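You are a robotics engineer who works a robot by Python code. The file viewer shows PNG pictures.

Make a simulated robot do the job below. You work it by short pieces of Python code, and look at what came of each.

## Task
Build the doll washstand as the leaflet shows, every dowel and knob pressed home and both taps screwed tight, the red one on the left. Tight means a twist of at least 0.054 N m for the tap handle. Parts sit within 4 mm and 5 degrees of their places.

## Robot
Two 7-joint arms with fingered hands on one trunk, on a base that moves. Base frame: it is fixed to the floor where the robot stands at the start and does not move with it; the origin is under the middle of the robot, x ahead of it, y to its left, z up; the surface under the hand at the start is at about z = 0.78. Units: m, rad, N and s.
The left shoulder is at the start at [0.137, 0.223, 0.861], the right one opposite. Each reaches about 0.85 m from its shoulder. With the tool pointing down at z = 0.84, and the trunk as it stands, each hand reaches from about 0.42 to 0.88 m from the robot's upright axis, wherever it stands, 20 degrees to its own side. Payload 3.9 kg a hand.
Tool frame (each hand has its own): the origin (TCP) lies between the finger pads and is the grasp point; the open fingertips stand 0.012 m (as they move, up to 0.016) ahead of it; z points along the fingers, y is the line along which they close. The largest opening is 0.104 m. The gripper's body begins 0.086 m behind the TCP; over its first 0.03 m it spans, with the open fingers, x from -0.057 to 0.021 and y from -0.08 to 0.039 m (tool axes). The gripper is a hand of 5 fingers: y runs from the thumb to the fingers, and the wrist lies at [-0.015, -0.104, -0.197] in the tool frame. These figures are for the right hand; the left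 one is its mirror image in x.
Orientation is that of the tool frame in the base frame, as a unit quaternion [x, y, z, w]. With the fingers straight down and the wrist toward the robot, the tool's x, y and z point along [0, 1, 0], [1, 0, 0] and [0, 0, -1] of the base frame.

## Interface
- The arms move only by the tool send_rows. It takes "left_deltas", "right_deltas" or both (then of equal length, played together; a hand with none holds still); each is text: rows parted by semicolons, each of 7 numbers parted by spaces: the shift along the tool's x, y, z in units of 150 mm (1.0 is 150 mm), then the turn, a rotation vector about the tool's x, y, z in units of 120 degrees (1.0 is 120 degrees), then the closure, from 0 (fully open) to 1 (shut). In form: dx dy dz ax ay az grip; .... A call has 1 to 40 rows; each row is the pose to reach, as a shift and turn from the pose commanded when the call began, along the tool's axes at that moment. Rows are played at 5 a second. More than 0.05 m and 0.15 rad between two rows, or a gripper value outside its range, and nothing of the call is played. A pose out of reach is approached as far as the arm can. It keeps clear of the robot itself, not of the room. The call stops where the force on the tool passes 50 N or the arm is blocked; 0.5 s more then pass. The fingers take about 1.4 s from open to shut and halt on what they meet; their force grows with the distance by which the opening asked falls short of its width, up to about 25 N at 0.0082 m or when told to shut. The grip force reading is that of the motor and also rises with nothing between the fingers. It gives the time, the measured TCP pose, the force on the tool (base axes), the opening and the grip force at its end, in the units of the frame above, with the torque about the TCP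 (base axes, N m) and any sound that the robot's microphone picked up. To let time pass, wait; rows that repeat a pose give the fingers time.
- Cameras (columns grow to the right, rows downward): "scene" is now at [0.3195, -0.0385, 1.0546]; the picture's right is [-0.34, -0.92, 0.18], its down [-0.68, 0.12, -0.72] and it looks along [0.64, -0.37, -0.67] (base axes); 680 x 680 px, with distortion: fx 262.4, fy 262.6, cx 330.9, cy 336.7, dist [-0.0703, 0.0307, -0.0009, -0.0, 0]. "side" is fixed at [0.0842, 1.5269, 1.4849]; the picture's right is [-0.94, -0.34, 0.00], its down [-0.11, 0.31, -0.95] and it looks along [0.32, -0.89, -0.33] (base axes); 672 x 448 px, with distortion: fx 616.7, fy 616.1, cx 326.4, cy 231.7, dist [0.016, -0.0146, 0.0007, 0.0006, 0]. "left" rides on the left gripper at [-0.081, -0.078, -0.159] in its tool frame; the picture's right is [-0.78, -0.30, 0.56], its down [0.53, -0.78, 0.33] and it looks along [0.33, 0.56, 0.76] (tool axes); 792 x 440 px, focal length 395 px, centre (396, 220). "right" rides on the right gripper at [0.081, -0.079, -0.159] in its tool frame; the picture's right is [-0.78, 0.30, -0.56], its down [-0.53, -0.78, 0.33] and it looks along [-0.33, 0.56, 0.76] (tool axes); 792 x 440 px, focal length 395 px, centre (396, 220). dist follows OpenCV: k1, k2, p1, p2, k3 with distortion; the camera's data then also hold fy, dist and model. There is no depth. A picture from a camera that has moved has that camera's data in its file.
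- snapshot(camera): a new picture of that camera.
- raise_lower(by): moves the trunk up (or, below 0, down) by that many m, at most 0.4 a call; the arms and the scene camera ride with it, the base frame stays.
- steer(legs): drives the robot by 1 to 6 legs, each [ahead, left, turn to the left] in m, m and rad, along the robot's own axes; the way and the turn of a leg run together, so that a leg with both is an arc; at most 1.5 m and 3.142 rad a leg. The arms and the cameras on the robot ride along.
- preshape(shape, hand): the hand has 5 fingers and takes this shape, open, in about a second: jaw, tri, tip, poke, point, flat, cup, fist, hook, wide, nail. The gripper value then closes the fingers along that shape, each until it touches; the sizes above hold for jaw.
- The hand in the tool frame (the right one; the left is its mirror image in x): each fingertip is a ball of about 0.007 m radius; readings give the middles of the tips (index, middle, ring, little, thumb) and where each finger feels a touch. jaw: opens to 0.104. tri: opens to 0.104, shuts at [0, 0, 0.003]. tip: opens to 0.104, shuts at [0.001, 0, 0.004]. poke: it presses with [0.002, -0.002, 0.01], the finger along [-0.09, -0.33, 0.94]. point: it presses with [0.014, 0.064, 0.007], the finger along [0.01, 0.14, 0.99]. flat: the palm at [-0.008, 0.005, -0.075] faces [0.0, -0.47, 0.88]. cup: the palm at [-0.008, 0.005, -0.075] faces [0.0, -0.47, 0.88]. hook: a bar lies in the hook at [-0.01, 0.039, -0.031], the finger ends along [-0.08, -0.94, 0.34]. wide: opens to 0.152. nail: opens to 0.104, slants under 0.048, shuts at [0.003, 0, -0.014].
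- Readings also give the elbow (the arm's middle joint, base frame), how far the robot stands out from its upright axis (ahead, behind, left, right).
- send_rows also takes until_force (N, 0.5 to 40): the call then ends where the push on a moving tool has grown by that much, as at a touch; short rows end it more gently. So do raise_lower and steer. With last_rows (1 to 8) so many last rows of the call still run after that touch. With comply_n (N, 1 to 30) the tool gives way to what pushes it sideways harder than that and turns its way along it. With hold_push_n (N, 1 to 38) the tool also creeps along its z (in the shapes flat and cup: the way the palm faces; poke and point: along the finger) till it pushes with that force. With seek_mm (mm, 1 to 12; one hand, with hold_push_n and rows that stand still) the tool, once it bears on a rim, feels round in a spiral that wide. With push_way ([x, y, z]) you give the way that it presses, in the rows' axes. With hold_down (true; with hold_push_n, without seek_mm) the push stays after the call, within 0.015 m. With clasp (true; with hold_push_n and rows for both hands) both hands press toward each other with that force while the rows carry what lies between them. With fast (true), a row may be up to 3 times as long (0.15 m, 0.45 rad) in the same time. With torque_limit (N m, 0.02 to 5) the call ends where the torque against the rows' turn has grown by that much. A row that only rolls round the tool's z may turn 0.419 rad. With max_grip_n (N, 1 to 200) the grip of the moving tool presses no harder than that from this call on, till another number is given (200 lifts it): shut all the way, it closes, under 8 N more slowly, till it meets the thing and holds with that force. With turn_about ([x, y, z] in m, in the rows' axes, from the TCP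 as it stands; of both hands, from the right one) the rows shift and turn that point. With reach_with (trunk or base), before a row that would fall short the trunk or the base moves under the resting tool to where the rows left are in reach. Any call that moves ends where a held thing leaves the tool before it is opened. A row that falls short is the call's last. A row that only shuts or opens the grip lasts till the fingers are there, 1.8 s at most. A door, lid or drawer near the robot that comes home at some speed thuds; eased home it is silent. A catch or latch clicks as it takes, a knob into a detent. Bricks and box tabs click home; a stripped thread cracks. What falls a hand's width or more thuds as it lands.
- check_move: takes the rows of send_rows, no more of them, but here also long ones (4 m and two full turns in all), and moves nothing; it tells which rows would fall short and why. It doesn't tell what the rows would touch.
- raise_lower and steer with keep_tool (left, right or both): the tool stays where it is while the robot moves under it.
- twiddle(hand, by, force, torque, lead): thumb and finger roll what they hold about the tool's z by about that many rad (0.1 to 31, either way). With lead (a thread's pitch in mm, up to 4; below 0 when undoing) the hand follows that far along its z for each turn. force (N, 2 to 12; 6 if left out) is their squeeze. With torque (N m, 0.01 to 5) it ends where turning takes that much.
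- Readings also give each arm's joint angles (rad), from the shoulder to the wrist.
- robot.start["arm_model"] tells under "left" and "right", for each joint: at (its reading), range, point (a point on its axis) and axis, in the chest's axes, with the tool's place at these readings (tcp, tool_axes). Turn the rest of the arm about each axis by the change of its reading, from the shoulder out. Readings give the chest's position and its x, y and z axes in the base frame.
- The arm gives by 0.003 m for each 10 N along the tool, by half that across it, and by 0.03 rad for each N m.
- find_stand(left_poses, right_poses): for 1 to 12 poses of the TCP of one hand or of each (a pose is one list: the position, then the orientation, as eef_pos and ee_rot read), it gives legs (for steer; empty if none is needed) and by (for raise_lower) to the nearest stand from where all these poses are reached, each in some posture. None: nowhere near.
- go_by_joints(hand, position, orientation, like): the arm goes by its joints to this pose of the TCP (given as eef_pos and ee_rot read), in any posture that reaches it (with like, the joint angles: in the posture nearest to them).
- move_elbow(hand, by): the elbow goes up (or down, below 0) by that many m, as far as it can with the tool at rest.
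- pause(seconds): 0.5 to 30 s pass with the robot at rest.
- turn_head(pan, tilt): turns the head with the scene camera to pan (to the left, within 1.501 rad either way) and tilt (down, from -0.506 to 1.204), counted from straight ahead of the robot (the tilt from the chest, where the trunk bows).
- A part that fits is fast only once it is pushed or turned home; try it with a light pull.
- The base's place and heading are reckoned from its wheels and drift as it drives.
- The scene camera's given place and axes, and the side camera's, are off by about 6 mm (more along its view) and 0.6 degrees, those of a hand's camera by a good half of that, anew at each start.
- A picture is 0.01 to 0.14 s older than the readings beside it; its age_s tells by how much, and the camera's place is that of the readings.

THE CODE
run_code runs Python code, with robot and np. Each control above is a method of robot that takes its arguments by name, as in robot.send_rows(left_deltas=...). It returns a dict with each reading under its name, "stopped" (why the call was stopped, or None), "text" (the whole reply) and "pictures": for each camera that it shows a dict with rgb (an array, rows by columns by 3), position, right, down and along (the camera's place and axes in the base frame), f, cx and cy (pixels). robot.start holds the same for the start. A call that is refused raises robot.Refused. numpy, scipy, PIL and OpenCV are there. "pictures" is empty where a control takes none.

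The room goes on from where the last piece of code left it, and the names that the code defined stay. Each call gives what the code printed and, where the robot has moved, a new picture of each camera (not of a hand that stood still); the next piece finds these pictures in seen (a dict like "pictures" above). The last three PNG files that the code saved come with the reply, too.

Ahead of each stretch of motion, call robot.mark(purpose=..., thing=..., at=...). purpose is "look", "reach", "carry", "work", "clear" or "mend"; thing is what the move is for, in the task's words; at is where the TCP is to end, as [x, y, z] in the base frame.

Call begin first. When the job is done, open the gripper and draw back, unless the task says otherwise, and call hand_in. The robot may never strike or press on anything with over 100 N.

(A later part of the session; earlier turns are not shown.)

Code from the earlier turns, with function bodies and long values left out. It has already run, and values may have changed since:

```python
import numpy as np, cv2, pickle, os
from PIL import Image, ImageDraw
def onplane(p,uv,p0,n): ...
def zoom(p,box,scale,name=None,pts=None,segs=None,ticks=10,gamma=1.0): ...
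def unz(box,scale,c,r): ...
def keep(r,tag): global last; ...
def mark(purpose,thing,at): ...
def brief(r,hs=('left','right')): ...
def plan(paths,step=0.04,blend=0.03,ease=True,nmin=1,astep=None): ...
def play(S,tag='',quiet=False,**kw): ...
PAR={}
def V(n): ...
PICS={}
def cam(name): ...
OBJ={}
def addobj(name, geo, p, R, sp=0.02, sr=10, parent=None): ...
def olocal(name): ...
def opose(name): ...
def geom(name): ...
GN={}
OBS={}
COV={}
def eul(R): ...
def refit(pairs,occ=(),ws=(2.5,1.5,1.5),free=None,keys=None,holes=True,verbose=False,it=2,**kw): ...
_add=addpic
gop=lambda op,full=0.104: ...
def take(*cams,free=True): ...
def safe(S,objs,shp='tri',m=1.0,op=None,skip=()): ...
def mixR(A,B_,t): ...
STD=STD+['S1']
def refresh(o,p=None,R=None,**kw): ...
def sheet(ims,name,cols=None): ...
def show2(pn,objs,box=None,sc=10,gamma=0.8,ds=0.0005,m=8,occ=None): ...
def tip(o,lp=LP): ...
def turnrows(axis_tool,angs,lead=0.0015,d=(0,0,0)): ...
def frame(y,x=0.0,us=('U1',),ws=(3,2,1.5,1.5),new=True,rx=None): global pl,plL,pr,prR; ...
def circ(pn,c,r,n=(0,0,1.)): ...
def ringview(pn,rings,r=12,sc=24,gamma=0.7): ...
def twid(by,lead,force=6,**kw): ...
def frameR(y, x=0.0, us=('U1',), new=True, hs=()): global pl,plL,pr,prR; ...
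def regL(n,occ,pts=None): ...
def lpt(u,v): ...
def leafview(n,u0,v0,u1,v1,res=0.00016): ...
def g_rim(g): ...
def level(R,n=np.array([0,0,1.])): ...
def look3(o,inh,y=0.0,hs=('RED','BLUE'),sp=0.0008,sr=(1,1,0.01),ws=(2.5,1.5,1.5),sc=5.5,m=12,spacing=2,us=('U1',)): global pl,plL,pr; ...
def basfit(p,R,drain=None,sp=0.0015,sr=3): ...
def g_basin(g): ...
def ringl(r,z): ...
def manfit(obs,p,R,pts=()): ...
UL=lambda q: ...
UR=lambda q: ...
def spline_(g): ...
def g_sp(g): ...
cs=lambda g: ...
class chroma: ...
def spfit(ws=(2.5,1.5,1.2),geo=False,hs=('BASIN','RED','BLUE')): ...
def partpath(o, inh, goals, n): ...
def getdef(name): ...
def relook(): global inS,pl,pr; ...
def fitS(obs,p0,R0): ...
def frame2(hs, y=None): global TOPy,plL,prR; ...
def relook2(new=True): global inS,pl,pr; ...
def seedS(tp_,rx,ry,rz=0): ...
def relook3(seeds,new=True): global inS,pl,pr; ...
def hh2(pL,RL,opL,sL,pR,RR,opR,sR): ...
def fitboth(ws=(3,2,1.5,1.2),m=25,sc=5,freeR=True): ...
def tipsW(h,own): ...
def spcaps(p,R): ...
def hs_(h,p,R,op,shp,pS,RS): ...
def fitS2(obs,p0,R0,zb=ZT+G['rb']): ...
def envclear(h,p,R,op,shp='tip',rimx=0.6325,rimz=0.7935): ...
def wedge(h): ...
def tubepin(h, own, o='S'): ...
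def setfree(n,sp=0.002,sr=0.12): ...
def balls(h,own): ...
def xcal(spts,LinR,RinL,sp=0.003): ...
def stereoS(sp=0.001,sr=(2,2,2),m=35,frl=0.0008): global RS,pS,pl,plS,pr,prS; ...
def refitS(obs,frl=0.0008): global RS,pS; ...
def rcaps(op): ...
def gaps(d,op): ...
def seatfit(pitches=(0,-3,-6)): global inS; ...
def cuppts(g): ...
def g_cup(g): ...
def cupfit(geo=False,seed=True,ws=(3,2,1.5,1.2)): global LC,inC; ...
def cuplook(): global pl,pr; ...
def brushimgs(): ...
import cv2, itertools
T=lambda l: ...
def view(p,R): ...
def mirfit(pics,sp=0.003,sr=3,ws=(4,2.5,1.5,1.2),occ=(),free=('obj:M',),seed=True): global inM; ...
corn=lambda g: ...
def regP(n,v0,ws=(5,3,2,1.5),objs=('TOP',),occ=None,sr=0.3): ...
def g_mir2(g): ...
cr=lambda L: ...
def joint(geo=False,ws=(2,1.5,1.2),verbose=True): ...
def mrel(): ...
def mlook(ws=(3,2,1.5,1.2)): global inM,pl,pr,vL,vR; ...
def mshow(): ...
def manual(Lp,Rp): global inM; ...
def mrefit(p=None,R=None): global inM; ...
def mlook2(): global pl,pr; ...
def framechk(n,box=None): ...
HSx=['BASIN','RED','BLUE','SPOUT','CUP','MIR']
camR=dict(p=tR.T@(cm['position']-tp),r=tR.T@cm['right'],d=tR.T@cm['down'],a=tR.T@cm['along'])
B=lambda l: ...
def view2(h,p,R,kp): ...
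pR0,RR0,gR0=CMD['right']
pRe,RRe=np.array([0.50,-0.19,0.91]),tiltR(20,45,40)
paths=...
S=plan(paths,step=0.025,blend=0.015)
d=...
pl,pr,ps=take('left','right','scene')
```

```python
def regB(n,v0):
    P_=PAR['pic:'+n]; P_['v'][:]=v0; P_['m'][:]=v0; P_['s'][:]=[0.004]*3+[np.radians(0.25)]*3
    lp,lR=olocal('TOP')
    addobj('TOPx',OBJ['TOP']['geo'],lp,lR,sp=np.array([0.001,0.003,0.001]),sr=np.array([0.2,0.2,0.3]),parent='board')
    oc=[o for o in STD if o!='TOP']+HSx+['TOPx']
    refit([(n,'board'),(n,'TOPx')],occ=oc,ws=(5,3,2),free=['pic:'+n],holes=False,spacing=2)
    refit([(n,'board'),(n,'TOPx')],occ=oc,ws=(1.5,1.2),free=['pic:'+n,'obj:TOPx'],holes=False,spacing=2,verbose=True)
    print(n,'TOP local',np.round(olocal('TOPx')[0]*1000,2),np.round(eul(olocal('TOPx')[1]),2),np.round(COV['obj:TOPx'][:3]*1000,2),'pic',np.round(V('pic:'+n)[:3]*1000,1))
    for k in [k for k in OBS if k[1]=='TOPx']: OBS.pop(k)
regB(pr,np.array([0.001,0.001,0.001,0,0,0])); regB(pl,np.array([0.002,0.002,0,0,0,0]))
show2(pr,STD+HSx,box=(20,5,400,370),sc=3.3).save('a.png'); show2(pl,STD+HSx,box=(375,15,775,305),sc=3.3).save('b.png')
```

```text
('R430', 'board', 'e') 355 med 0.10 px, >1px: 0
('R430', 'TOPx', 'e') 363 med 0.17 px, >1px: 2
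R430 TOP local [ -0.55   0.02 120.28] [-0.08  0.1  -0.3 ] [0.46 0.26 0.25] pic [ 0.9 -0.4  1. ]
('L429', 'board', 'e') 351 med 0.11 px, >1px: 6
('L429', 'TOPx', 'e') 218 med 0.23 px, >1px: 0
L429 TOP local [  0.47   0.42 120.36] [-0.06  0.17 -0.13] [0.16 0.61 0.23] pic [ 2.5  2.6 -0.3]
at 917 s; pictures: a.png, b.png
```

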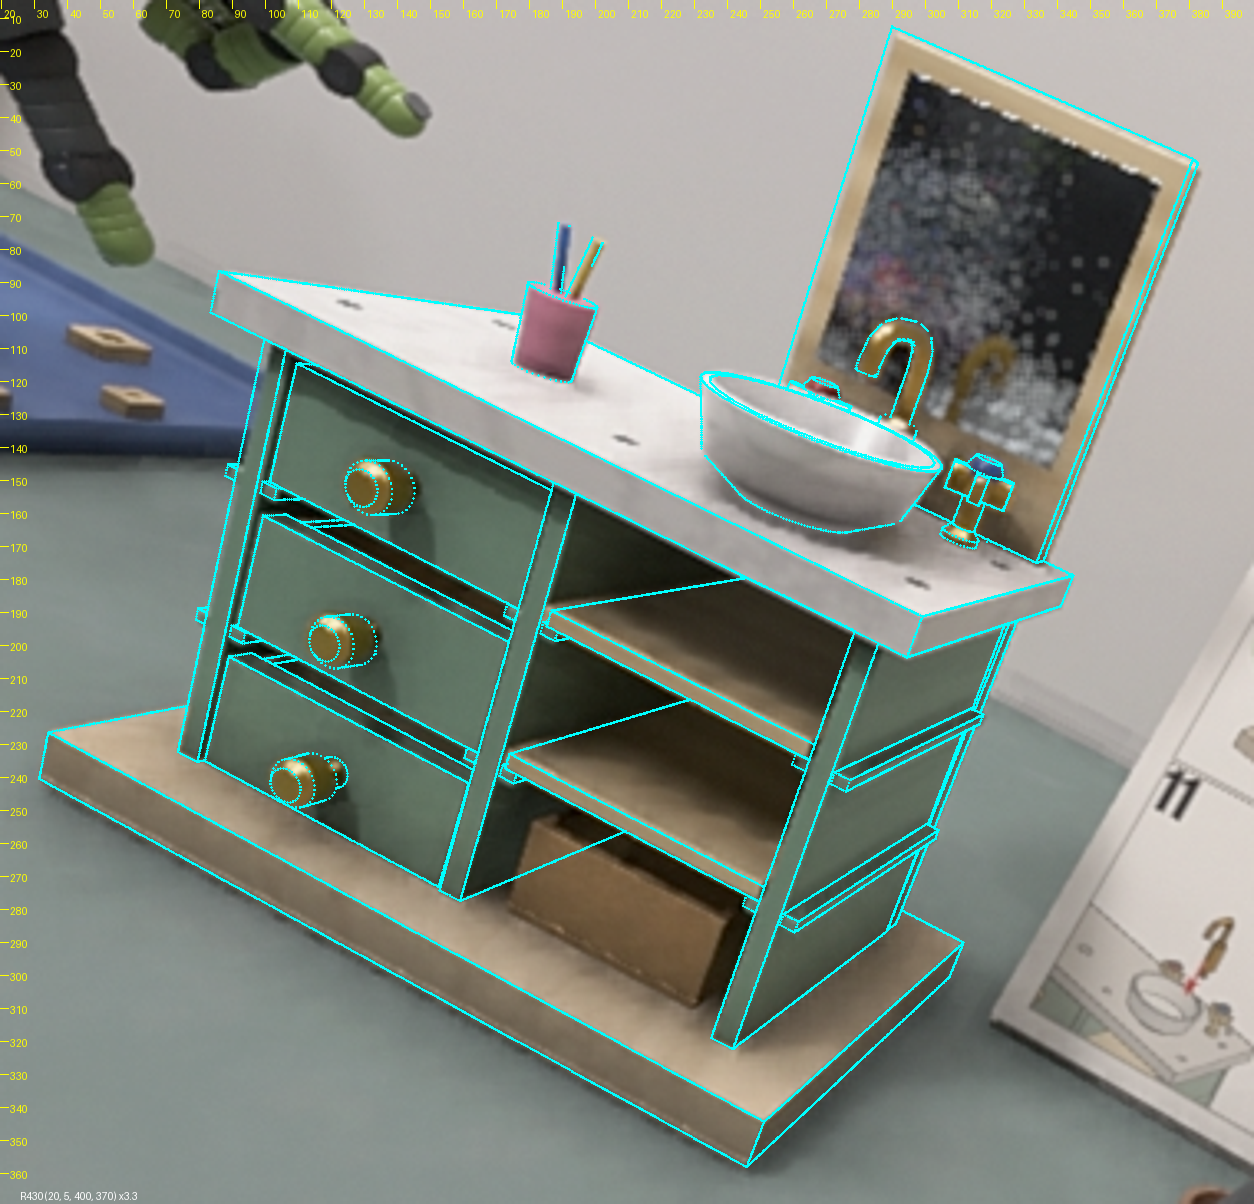

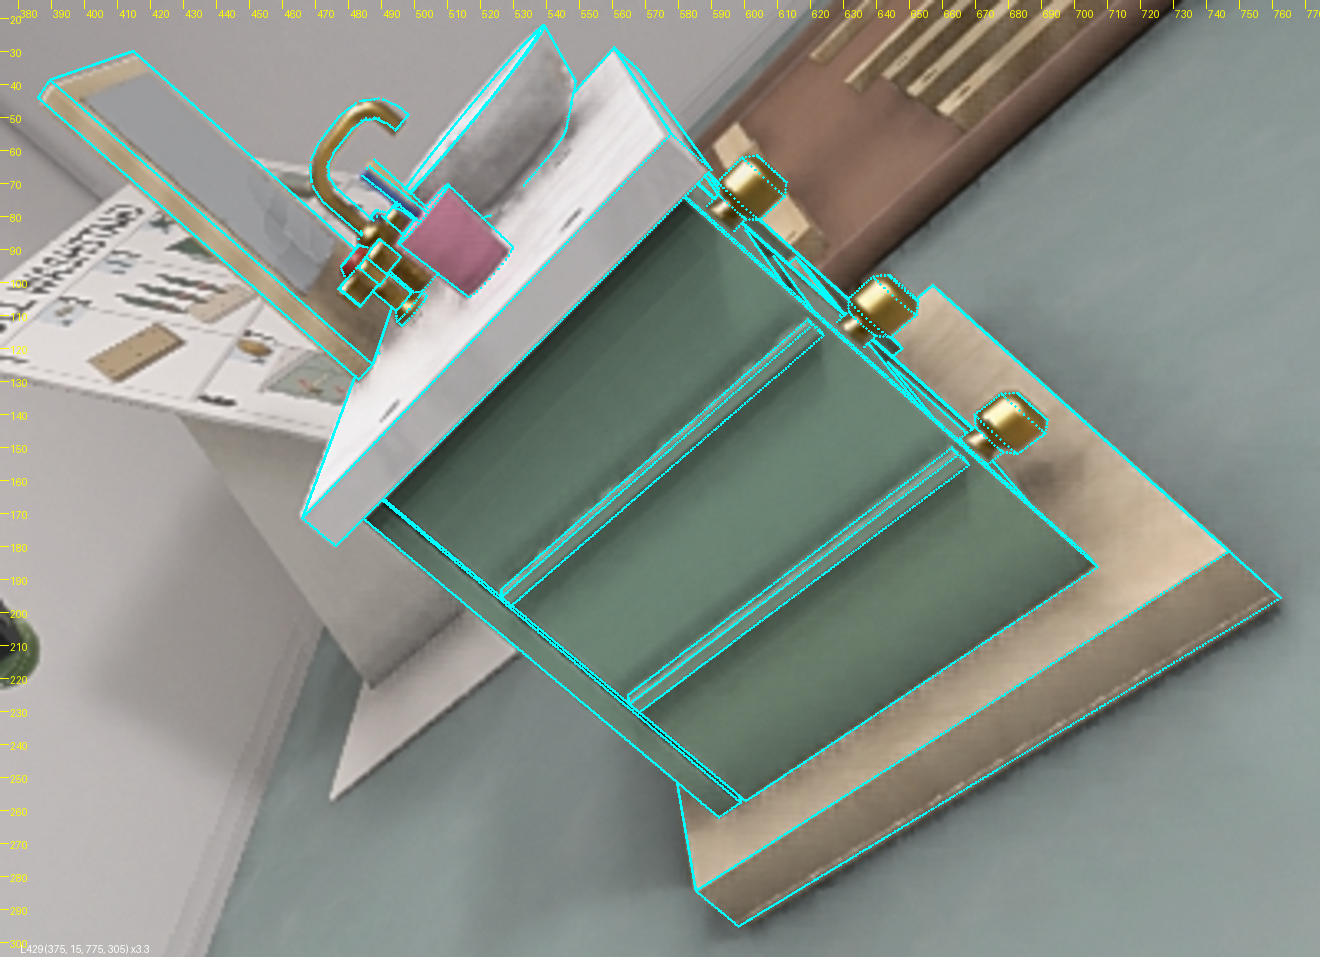

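```python
pB,RB=opose('board')
for q in [(509,912),(697,1004)]:
    uv=unz((20,5),3.3,*q); X=onplane(cam(pr),uv,pB,RB[:,2]); print(np.round(RB.T@(np.ravel(X)-pB)*1000,1))
for o in('bs','BA','BAa','BAb','BAc'):
    g=OBJ[o]['geo']; p_,R_=opose(o); print(o,g,dict(zip(GN[g],np.round(V('geo:'+g)*1000,1))),np.round(RB.T@(p_-pB)*1000,1),np.round(eul(RB.T@R_),1))
a=zoom(cam('R399'),(150,30,290,165),6,ticks=0,gamma=0.8); b=zoom(cam('R402'),(150,0,300,80),5.6,ticks=0,gamma=0.8)
sheet([a,b],'a.png',cols=1)
zoom(cam(pr),(150,225,270,325),9,gamma=0.7).save('b.png')
```

```text
[-33.8 -12.1  -0. ]
[-30.7 -64.6   0. ]
bs bask {'d': np.float64(63.4), 'w': np.float64(53.1), 'h': np.float64(24.7), 't': np.float64(2.5)} [ -1.9 -38.7  -0. ] [ 0.  -0.1  0.5]
BA basin {'rp': np.float64(5.5), 'lp': np.float64(7.5), 'r0': np.float64(13.7), 'r2': np.float64(23.5), 'z2': np.float64(6.5), 'R': np.float64(28.2), 'H': np.float64(22.0), 't': np.float64(2.0)} [-13.  -38.8 120.3] [-0.4  0.7 -3.1]
BAa basin {'rp': np.float64(5.5), 'lp': np.float64(7.5), 'r0': np.float64(13.7), 'r2': np.float64(23.5), 'z2': np.float64(6.5), 'R': np.float64(28.2), 'H': np.float64(22.0), 't': np.float64(2.0)} [-13.1 -40.  139.5] [  0.9  -0.2 -51.2]
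BAb basin {'rp': np.float64(5.5), 'lp': np.float64(7.5), 'r0': np.float64(13.7), 'r2': np.float64(23.5), 'z2': np.float64(6.5), 'R': np.float64(28.2), 'H': np.float64(22.0), 't': np.float64(2.0)} [-14.  -38.3 129.1] [ -1.1   0.4 -51.2]
BAc basin {'rp': np.float64(5.5), 'lp': np.float64(7.5), 'r0': np.float64(13.7), 'r2': np.float64(23.5), 'z2': np.float64(6.5), 'R': np.float64(28.2), 'H': np.float64(22.0), 't': np.float64(2.0)} [-13.6 -39.4 124.2] [-3.9 16.  -4. ]
at 917 s; pictures: a.png, b.png
```

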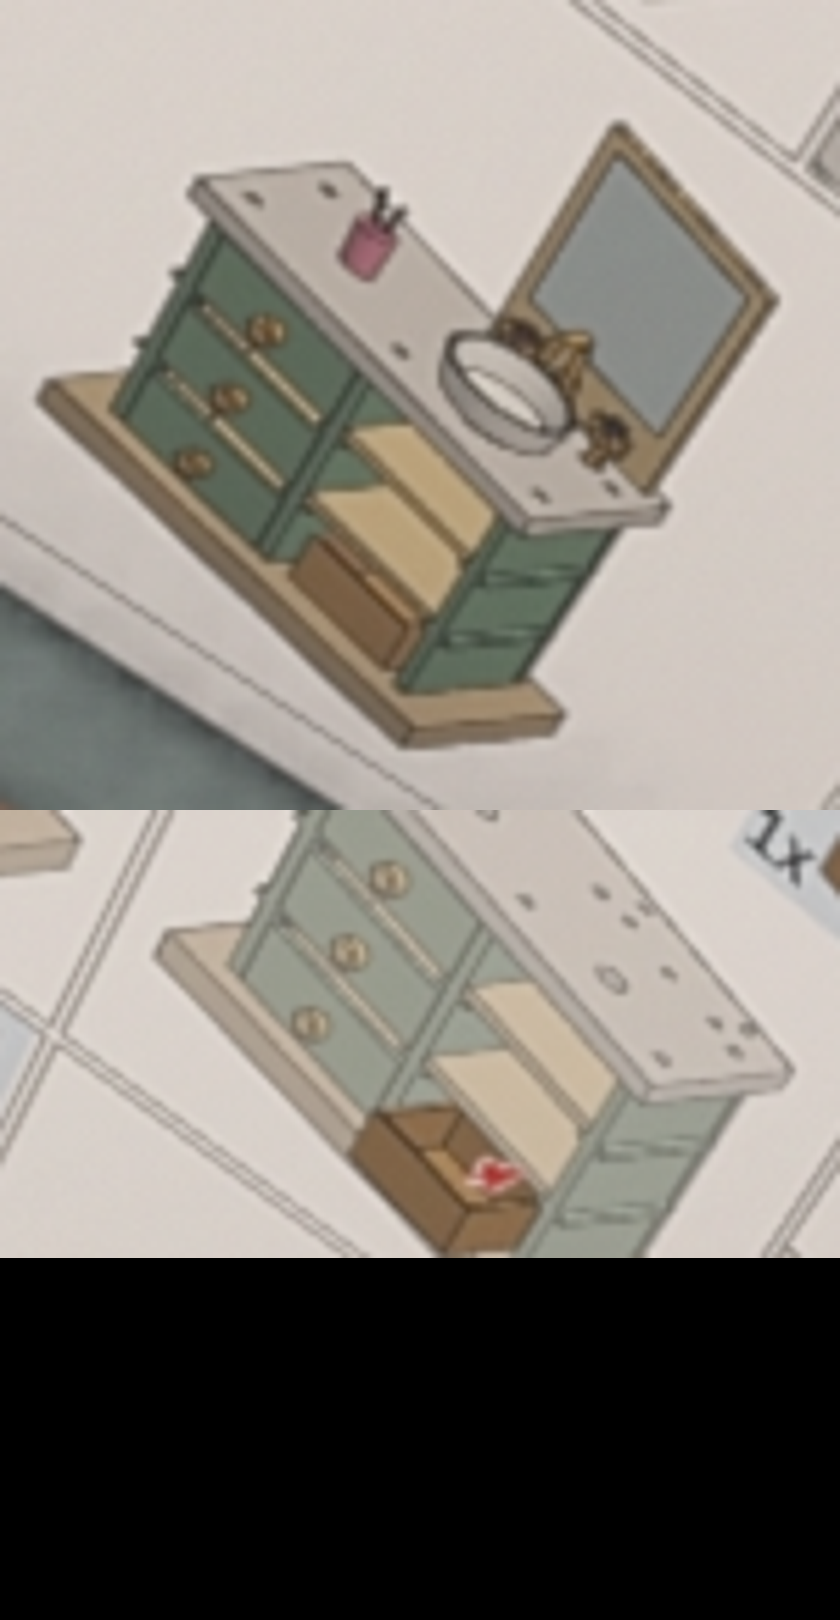

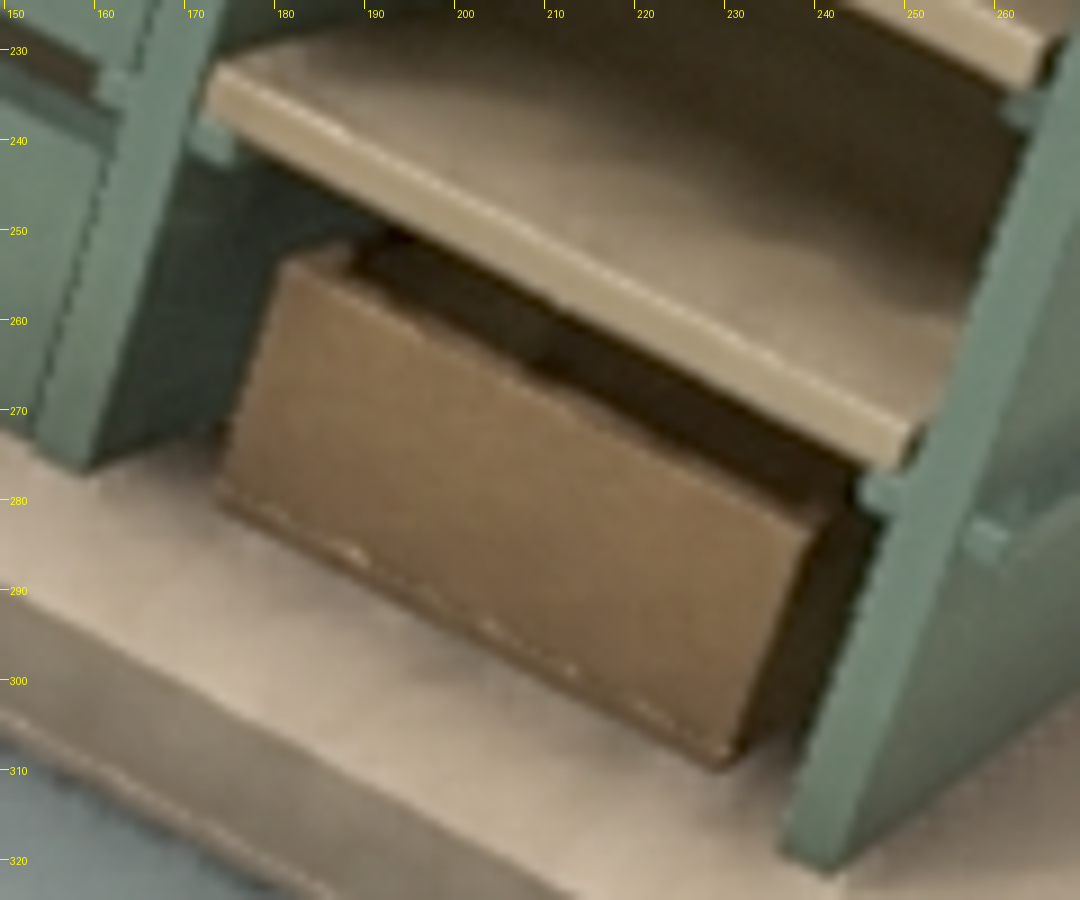

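```python
p_,R_=opose('bs'); addobj('BS2','bask',RB.T@(p_-pB),RB.T@R_,sp=np.array([0.004,0.004,0.0001]),sr=np.array([0.05,0.05,4]),parent='board')
refit([(pr,'BS2')],occ=STD+['BS2'],ws=(2.5,1.5,1.2),free=['obj:BS2'],verbose=True,spacing=1.5,holes=False)
lp,lR=olocal('BS2'); print(np.round(lp*1000,1),np.round(eul(lR),1),COV['obj:BS2'][:3]*1000)
show2(pr,['BS2'],box=(150,225,270,325),sc=9).save('b.png')
bb=geom('board')['boxes'][0]; tb=geom('TOP')['boxes'][0]; print(np.array(bb)*1000,np.array(tb)*1000)
(x0,y0,z0),(x1,y1,z1)=np.array(bb)*1000; (a0,b0,c0),(a1,b1_,c1)=np.array(tb)*1000
P3=np.array([(x0,y1,z1),(x0,y1,z0),(x0,y0,z1),(x0,y0,z0),(x1,y0,z1),(x1,y0,z0),(a0,b1_,120),(a1,b1_,120),(a0,b0,120),(a1,b0,120),(44,4,232),(44,-82,232),(-40,0,0),(-40,-78,0),(-40,78,0)],float)
P2=np.array([(47,383),(38,402),(413,722),(405,747),(565,712),(555,735),(197,177),(348,163),(530,515),(670,500),(620,122),(778,298),(262,556),(402,689),(115,414)],float)
A=[]
for X,(u,v) in zip(P3/100,P2/500): X=np.r_[X,1]; A+= [np.r_[X,0*X,-u*X],np.r_[0*X,X,-v*X]]
Pm=np.linalg.svd(np.array(A))[2][-1].reshape(3,4); q=np.c_[P3/100,np.ones(len(P3))]@Pm.T; print(np.round(q[:,:2]/q[:,2:]*500-P2,1).tolist())
for z,uv in((0,(290,577)),(0,(385,668)),(24.7,(314,536)),(24.7,(407,626))):
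    Hm=np.c_[Pm[:,0],Pm[:,1],Pm[:,2]*z/100+Pm[:,3]]; X=np.linalg.solve(Hm,[uv[0]/500,uv[1]/500,1]); print(z,np.round(X[:2]/X[2]*100,1))
```

```text
('R430', 'BS2', 'e') 108 med 0.11 px, >1px: 2
[ -2.7 -38.2   0. ] [ 0.  -0.1  0.6] [0.1743 0.1815 0.0992]
[[ -56.1077 -100.1405  -12.9237]
 [  56.1515  100.1405    0.    ]] [[-46.2175 -90.177   -9.6121]
 [ 52.2922  90.177    0.    ]]
[[1.8, -3.7], [-0.9, 0.0], [2.1, 2.9], [-2.3, -2.5], [2.2, 0.8], [-0.9, -2.5], [0.5, -0.3], [-1.5, -0.3], [2.3, 1.0], [2.3, 4.1], [1.5, 1.0], [-3.7, -3.7], [-0.7, 0.7], [-2.8, -1.6], [0.1, 4.1]]
0 [-35.2 -12.1]
0 [-35.7 -66.4]
24.7 [-34.7 -11.9]
24.7 [-35.  -64.6]
at 917 s; pictures: b.png
```

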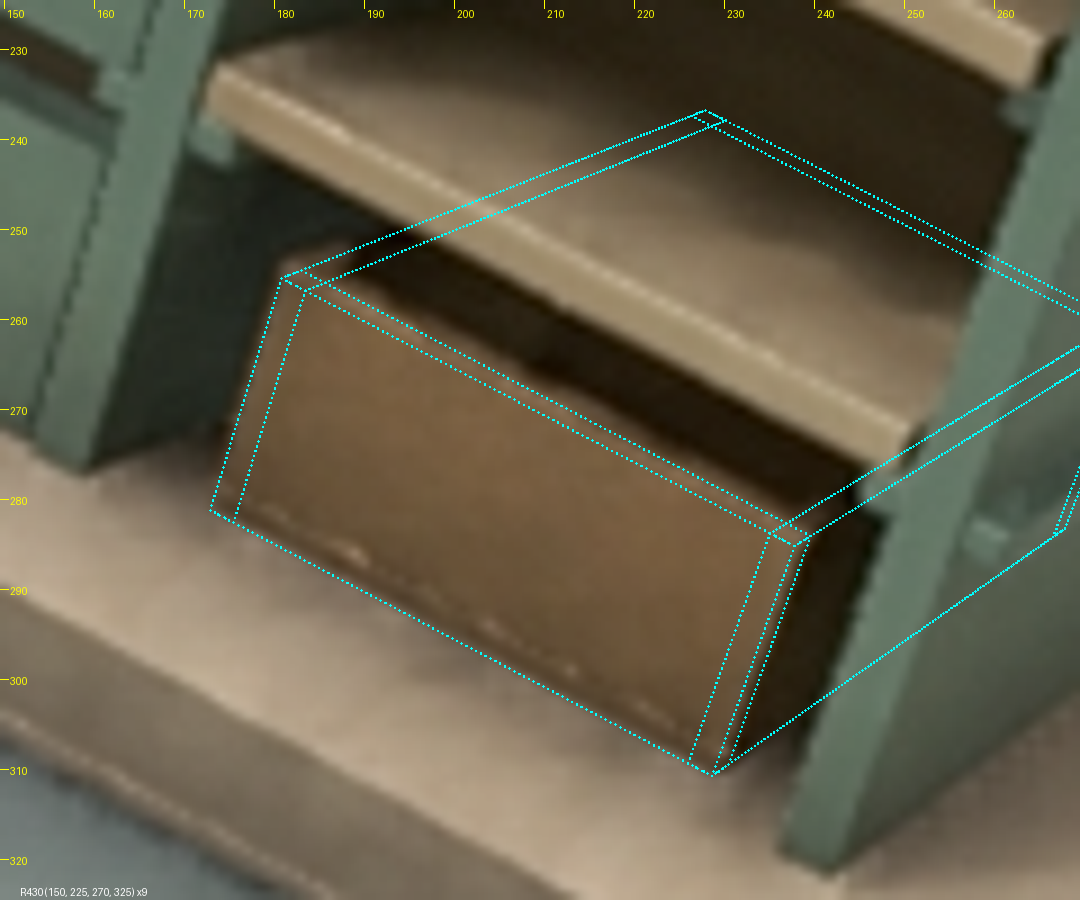

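```python
s0=robot.start['pictures']; n2,n3=take('side','right')
a=Image.fromarray(s0['side']['rgb']).resize((1008,672)); b=Image.fromarray(PICS[n2]['rgb']).resize((1008,672))
sheet([a,b],'a.png',cols=1)
a=Image.fromarray(s0['scene']['rgb']); b=Image.fromarray(PICS[ps]['rgb']); sheet([a,b],'b.png',cols=2)
d=np.abs(cv2.GaussianBlur(PICS[n3]['rgb'].astype(np.float32),(0,0),1.2)-cv2.GaussianBlur(PICS[pr]['rgb'].astype(np.float32),(0,0),1.2)).max(2); print(np.percentile(d,[50,99,99.9,100]))
print(last['left_opening'],last['right_opening'])
```

```text
Traceback (most recent call last):
  File "code536", line 1, in <module>
    s0=robot.start['pictures']; n2,n3=take('side','right')
                                      ~~~~^^^^^^^^^^^^^^^^
  File "code33", line 6, in take
    pic=snap(c)[c]; NP[0]+=1; n={'left':'L','right':'R','scene':'C'}[c]+str(NP[0])
                                ~~~~~~~~~~~~~~~~~~~~~~~~~~~~~~~~~~~~^^^
KeyError: 'side'
at 919 s; pictures: none, as the robot has not moved
```

```python
s0=robot.start['pictures']; sd=robot.snapshot(camera='side')['pictures']['side']['rgb']; n3=take('right')
sheet([Image.fromarray(s0['side']['rgb']).resize((1008,672)),Image.fromarray(sd).resize((1008,672))],'a.png',cols=1)
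sheet([Image.fromarray(s0['scene']['rgb']),Image.fromarray(PICS[ps]['rgb'])],'b.png',cols=2)
d=np.abs(cv2.GaussianBlur(PICS[n3]['rgb'].astype(np.float32),(0,0),1.2)-cv2.GaussianBlur(PICS[pr]['rgb'].astype(np.float32),(0,0),1.2)).max(2); print(np.percentile(d,[50,99,99.9,100]),np.unravel_index(d.argmax(),d.shape))
Image.fromarray(np.clip(d*8,0,255).astype(np.uint8)).save('c.png')
print(last['left_opening'],last['right_opening'])
```

```text
[12.3607 20.8356 21.5745 22.4312] (np.int64(106), np.int64(143))
0.0984 0.1019
at 921 s; pictures: a.png, b.png, c.png
```

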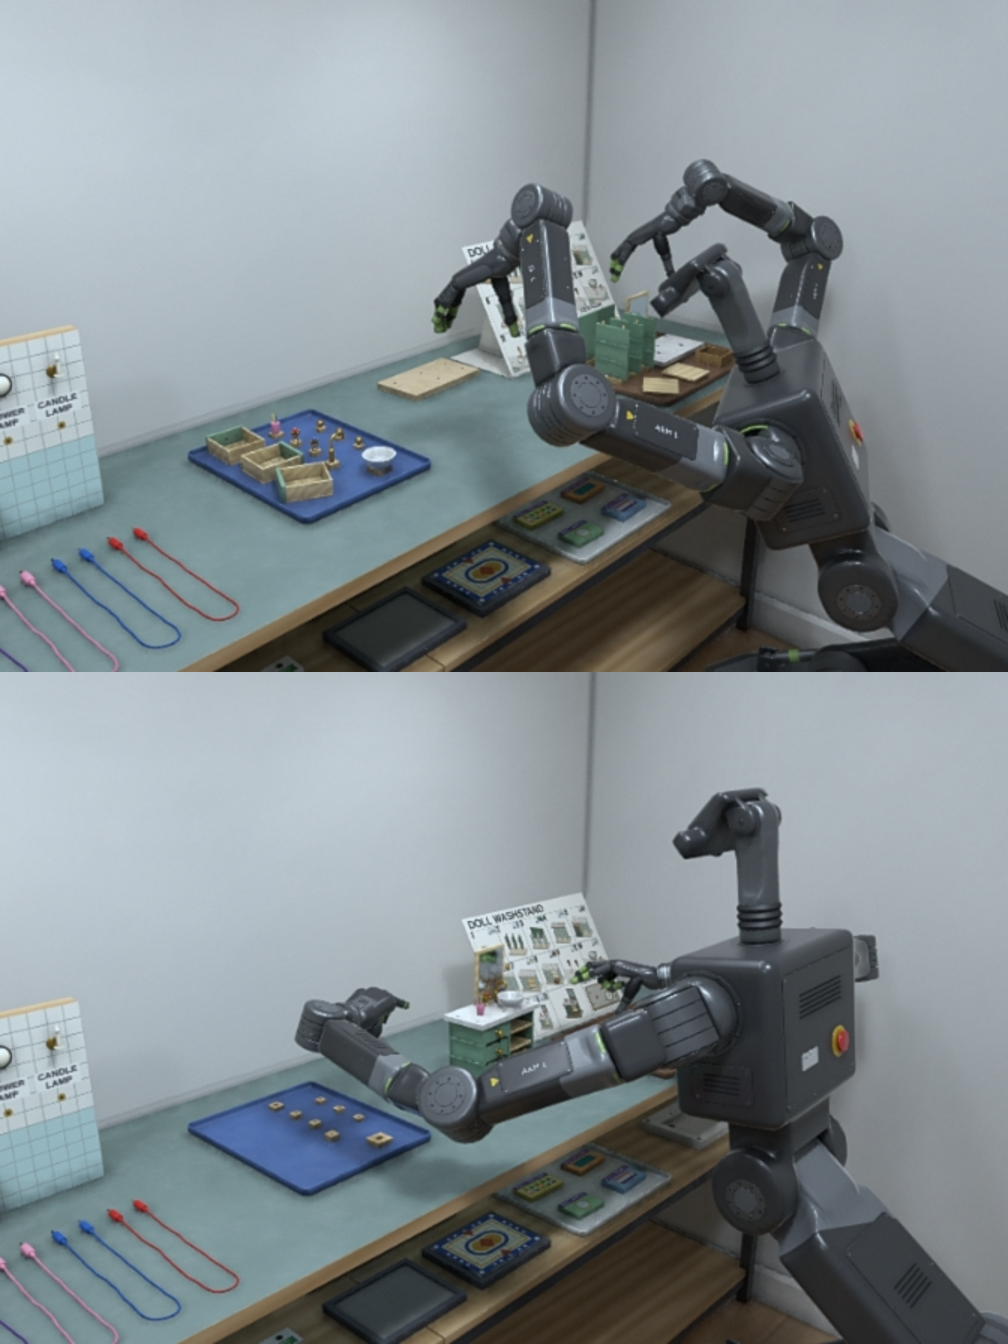

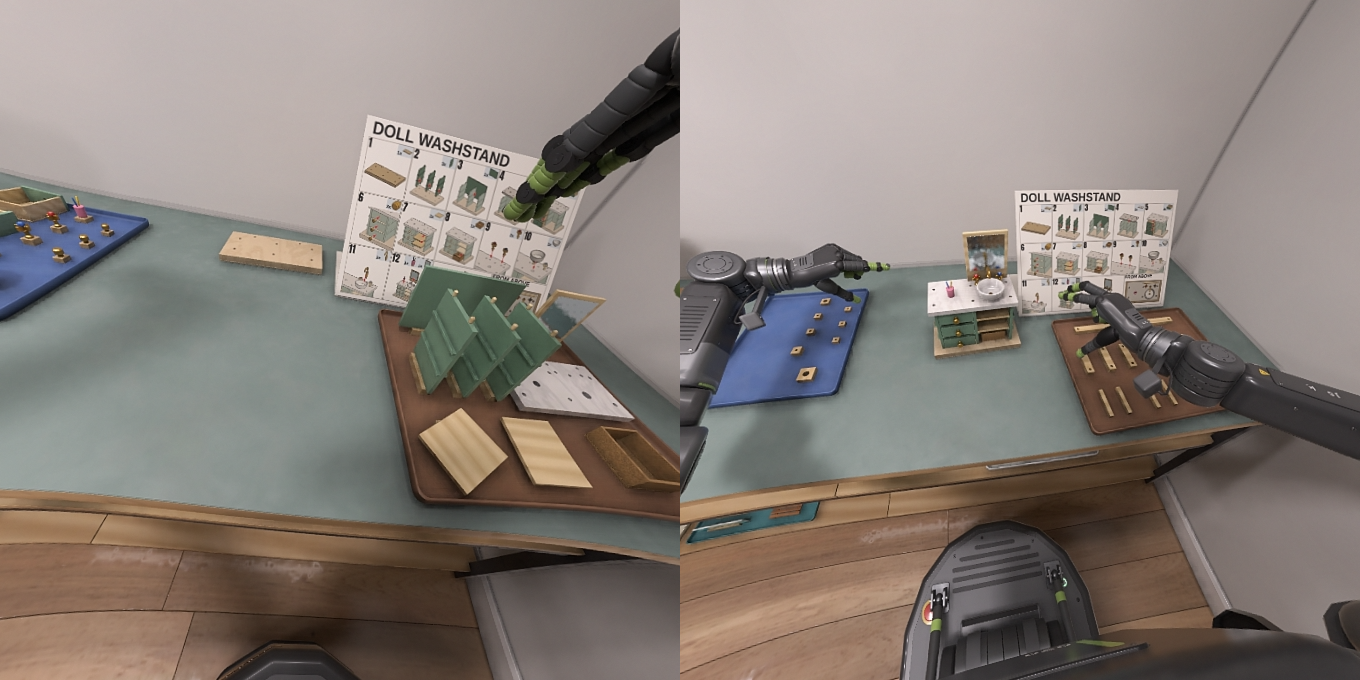

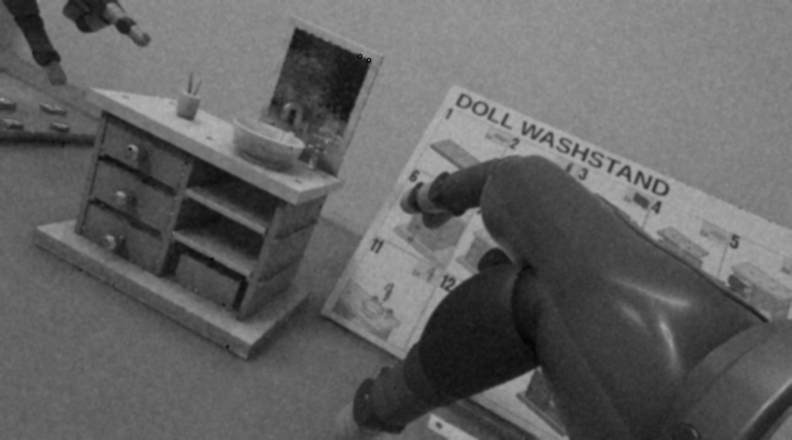

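```python
r=keep(robot.pause(seconds=10),'rest'); brief(r)
pl2,pr2=take('left','right')
ims=[]
for a,b in((pl,pl2),(pr,pr2)):
    A_=cv2.GaussianBlur(PICS[a]['rgb'].astype(np.float32).mean(2),(0,0),1.0); B_=cv2.GaussianBlur(PICS[b]['rgb'].astype(np.float32).mean(2),(0,0),1.0)
    k=np.polyfit(B_.ravel(),A_.ravel(),2); d=np.abs(A_-np.polyval(k,B_)); print(a,b,np.round(np.percentile(d,[50,99,99.9,100]),1))
    ims.append(Image.fromarray(np.clip(d*12,0,255).astype(np.uint8)).convert('RGB'))
sheet(ims,'c.png',cols=1)
for n,m in((pl2,pl),(pr2,pr)): PAR['pic:'+n]['v'][:]=V('pic:'+m); PAR['pic:'+n]['m'][:]=V('pic:'+m)
pM,RM=opose('MIR'); refresh('M',pM,RM,sp=0.002,sr=2)
refit([(pl2,'M'),(pr2,'M')],occ=['BASIN','RED','BLUE','SPOUT','CUP','M'],ws=(2.5,1.5,1.2),free=['obj:M'],verbose=True); mrel()
```

```text
t=933.2 stopped=None
  left [0.6722 0.2149 0.9136] yaw -87.09 z [ 0.3508 -0.6132 -0.7077] F [ 0.2 -0.1  0.9] M [-0.01 -0.03 -0.04] open 0.0984 gf 0.1 
     q [1.152, 0.579, -0.473, 0.941, 2.061, -1.328, -1.525] elb [0.312 0.401 0.933]
  right [ 0.5004 -0.1906  0.9106] yaw 13.03 z [ 0.5403  0.4519 -0.7098] F [ 0.5 -0.1 -1.1] M [ 0.01 -0.03  0.02] open 0.1019 gf 0.2 
     q [0.651, 1.36, -0.773, 2.335, -0.023, -0.424, 1.573] elb [ 0.123 -0.536  1.002]
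  | left_mean force: [0.0, 0.09, 0.02]
  | right_mean force: [0.03, 0.08, 0.03]
code538:6: RankWarning: Polyfit may be poorly conditioned
  k=np.polyfit(B_.ravel(),A_.ravel(),2); d=np.abs(A_-np.polyval(k,B_)); print(a,b,np.round(np.percentile(d,[50,99,99.9,100]),1))
L429 L434 [ 5.8 20.9 27.9 42. ]
R430 R435 [ 0.2  1.   3.1 26.6]
('L434', 'M', 'e') 81 med 0.54 px, >1px: 10
('R435', 'M', 'e') 66 med 0.24 px, >1px: 1
tips - holes (top frame, mm) [[1.17, -0.78, -8.53], [1.62, -0.58, -8.6]] rpy [ 0.07 -1.45  0.43] origin [ 1.19 -0.69 -0.57]
at 934 s; pictures: scene, side, c.png
```

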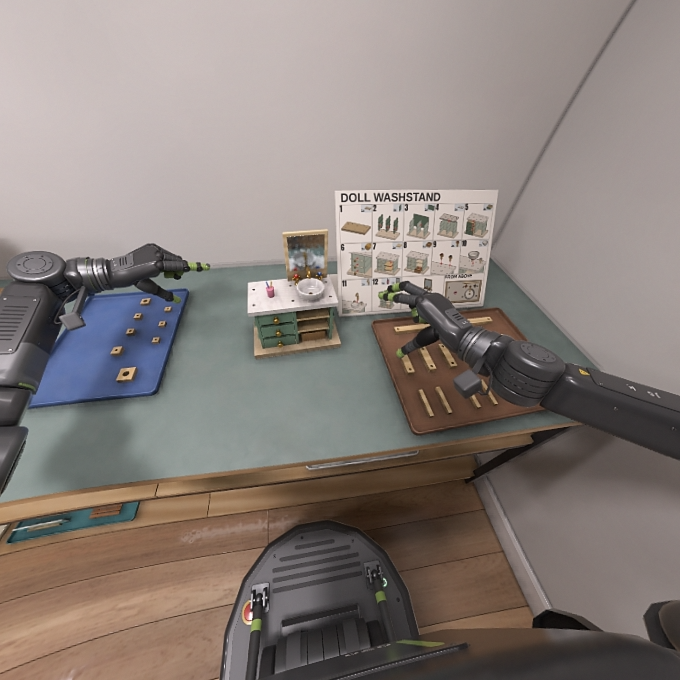

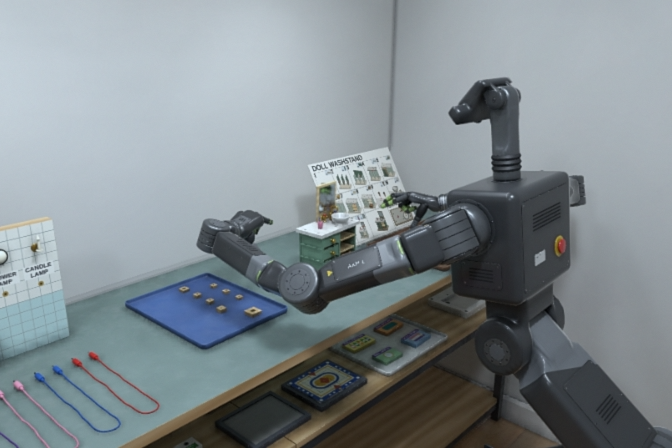

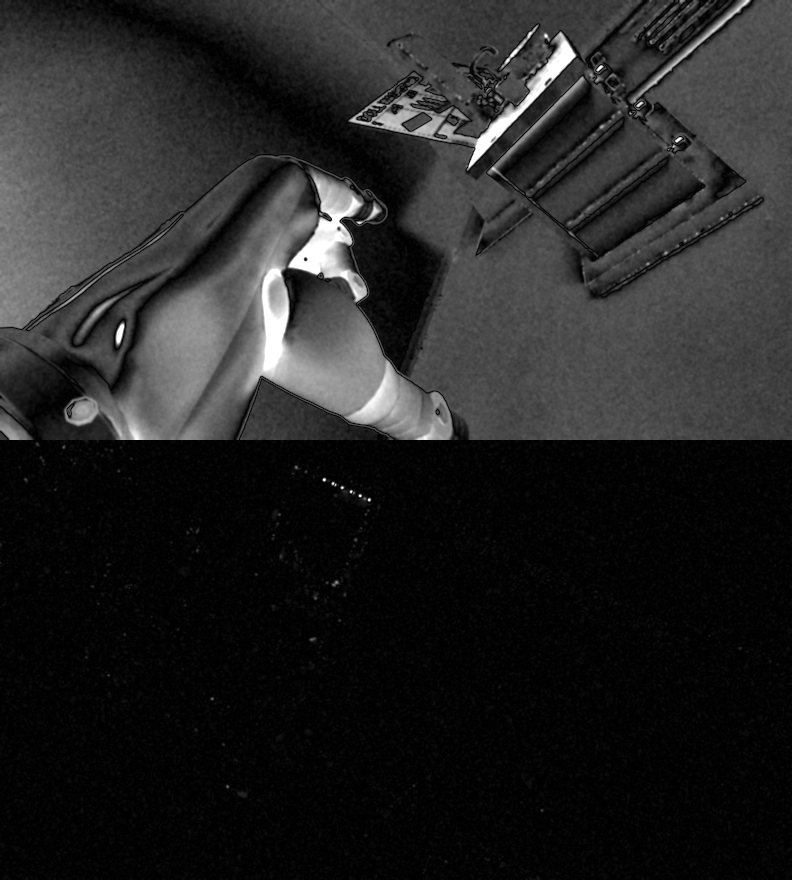

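```python
A_=cv2.GaussianBlur(PICS[pl]['rgb'].astype(float).mean(2),(0,0),1.0); B_=cv2.GaussianBlur(PICS[pl2]['rgb'].astype(float).mean(2),(0,0),1.0)
k=np.polyfit(B_.ravel()/255,A_.ravel(),2); d=np.abs(A_-np.polyval(k,B_/255)); print(np.round(np.percentile(d,[50,99,99.9,100]),1))
Image.fromarray(np.clip(d*12,0,255).astype(np.uint8)).save('c.png')
sheet([zoom(cam(n),(380,20,520,140),5) for n in(pl,pl2)],'a.png',cols=2)
```

```text
[ 0.2  1.7  4.3 24.7]
at 934 s; pictures: c.png, a.png
```

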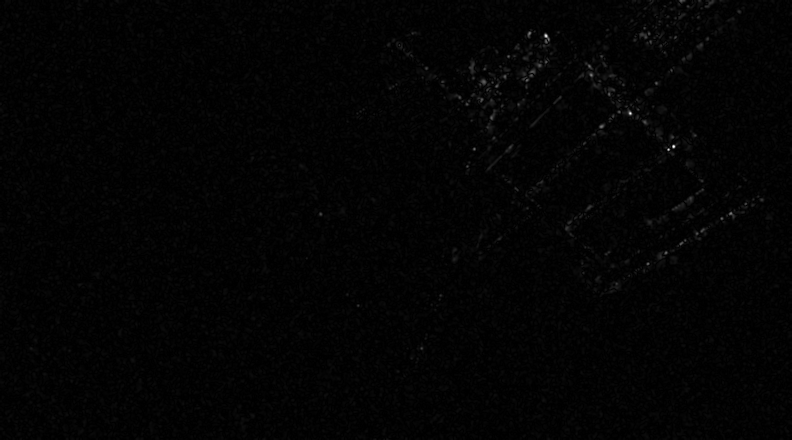

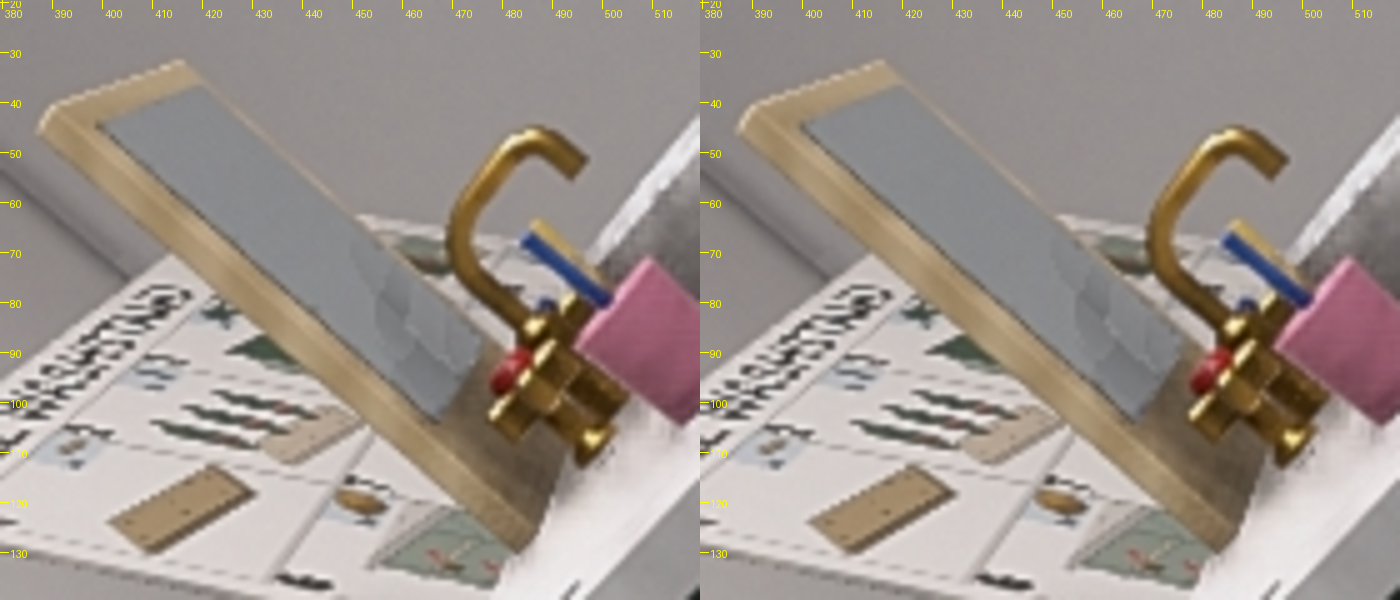

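Request:
hand_in()

```text
Handed in.
```

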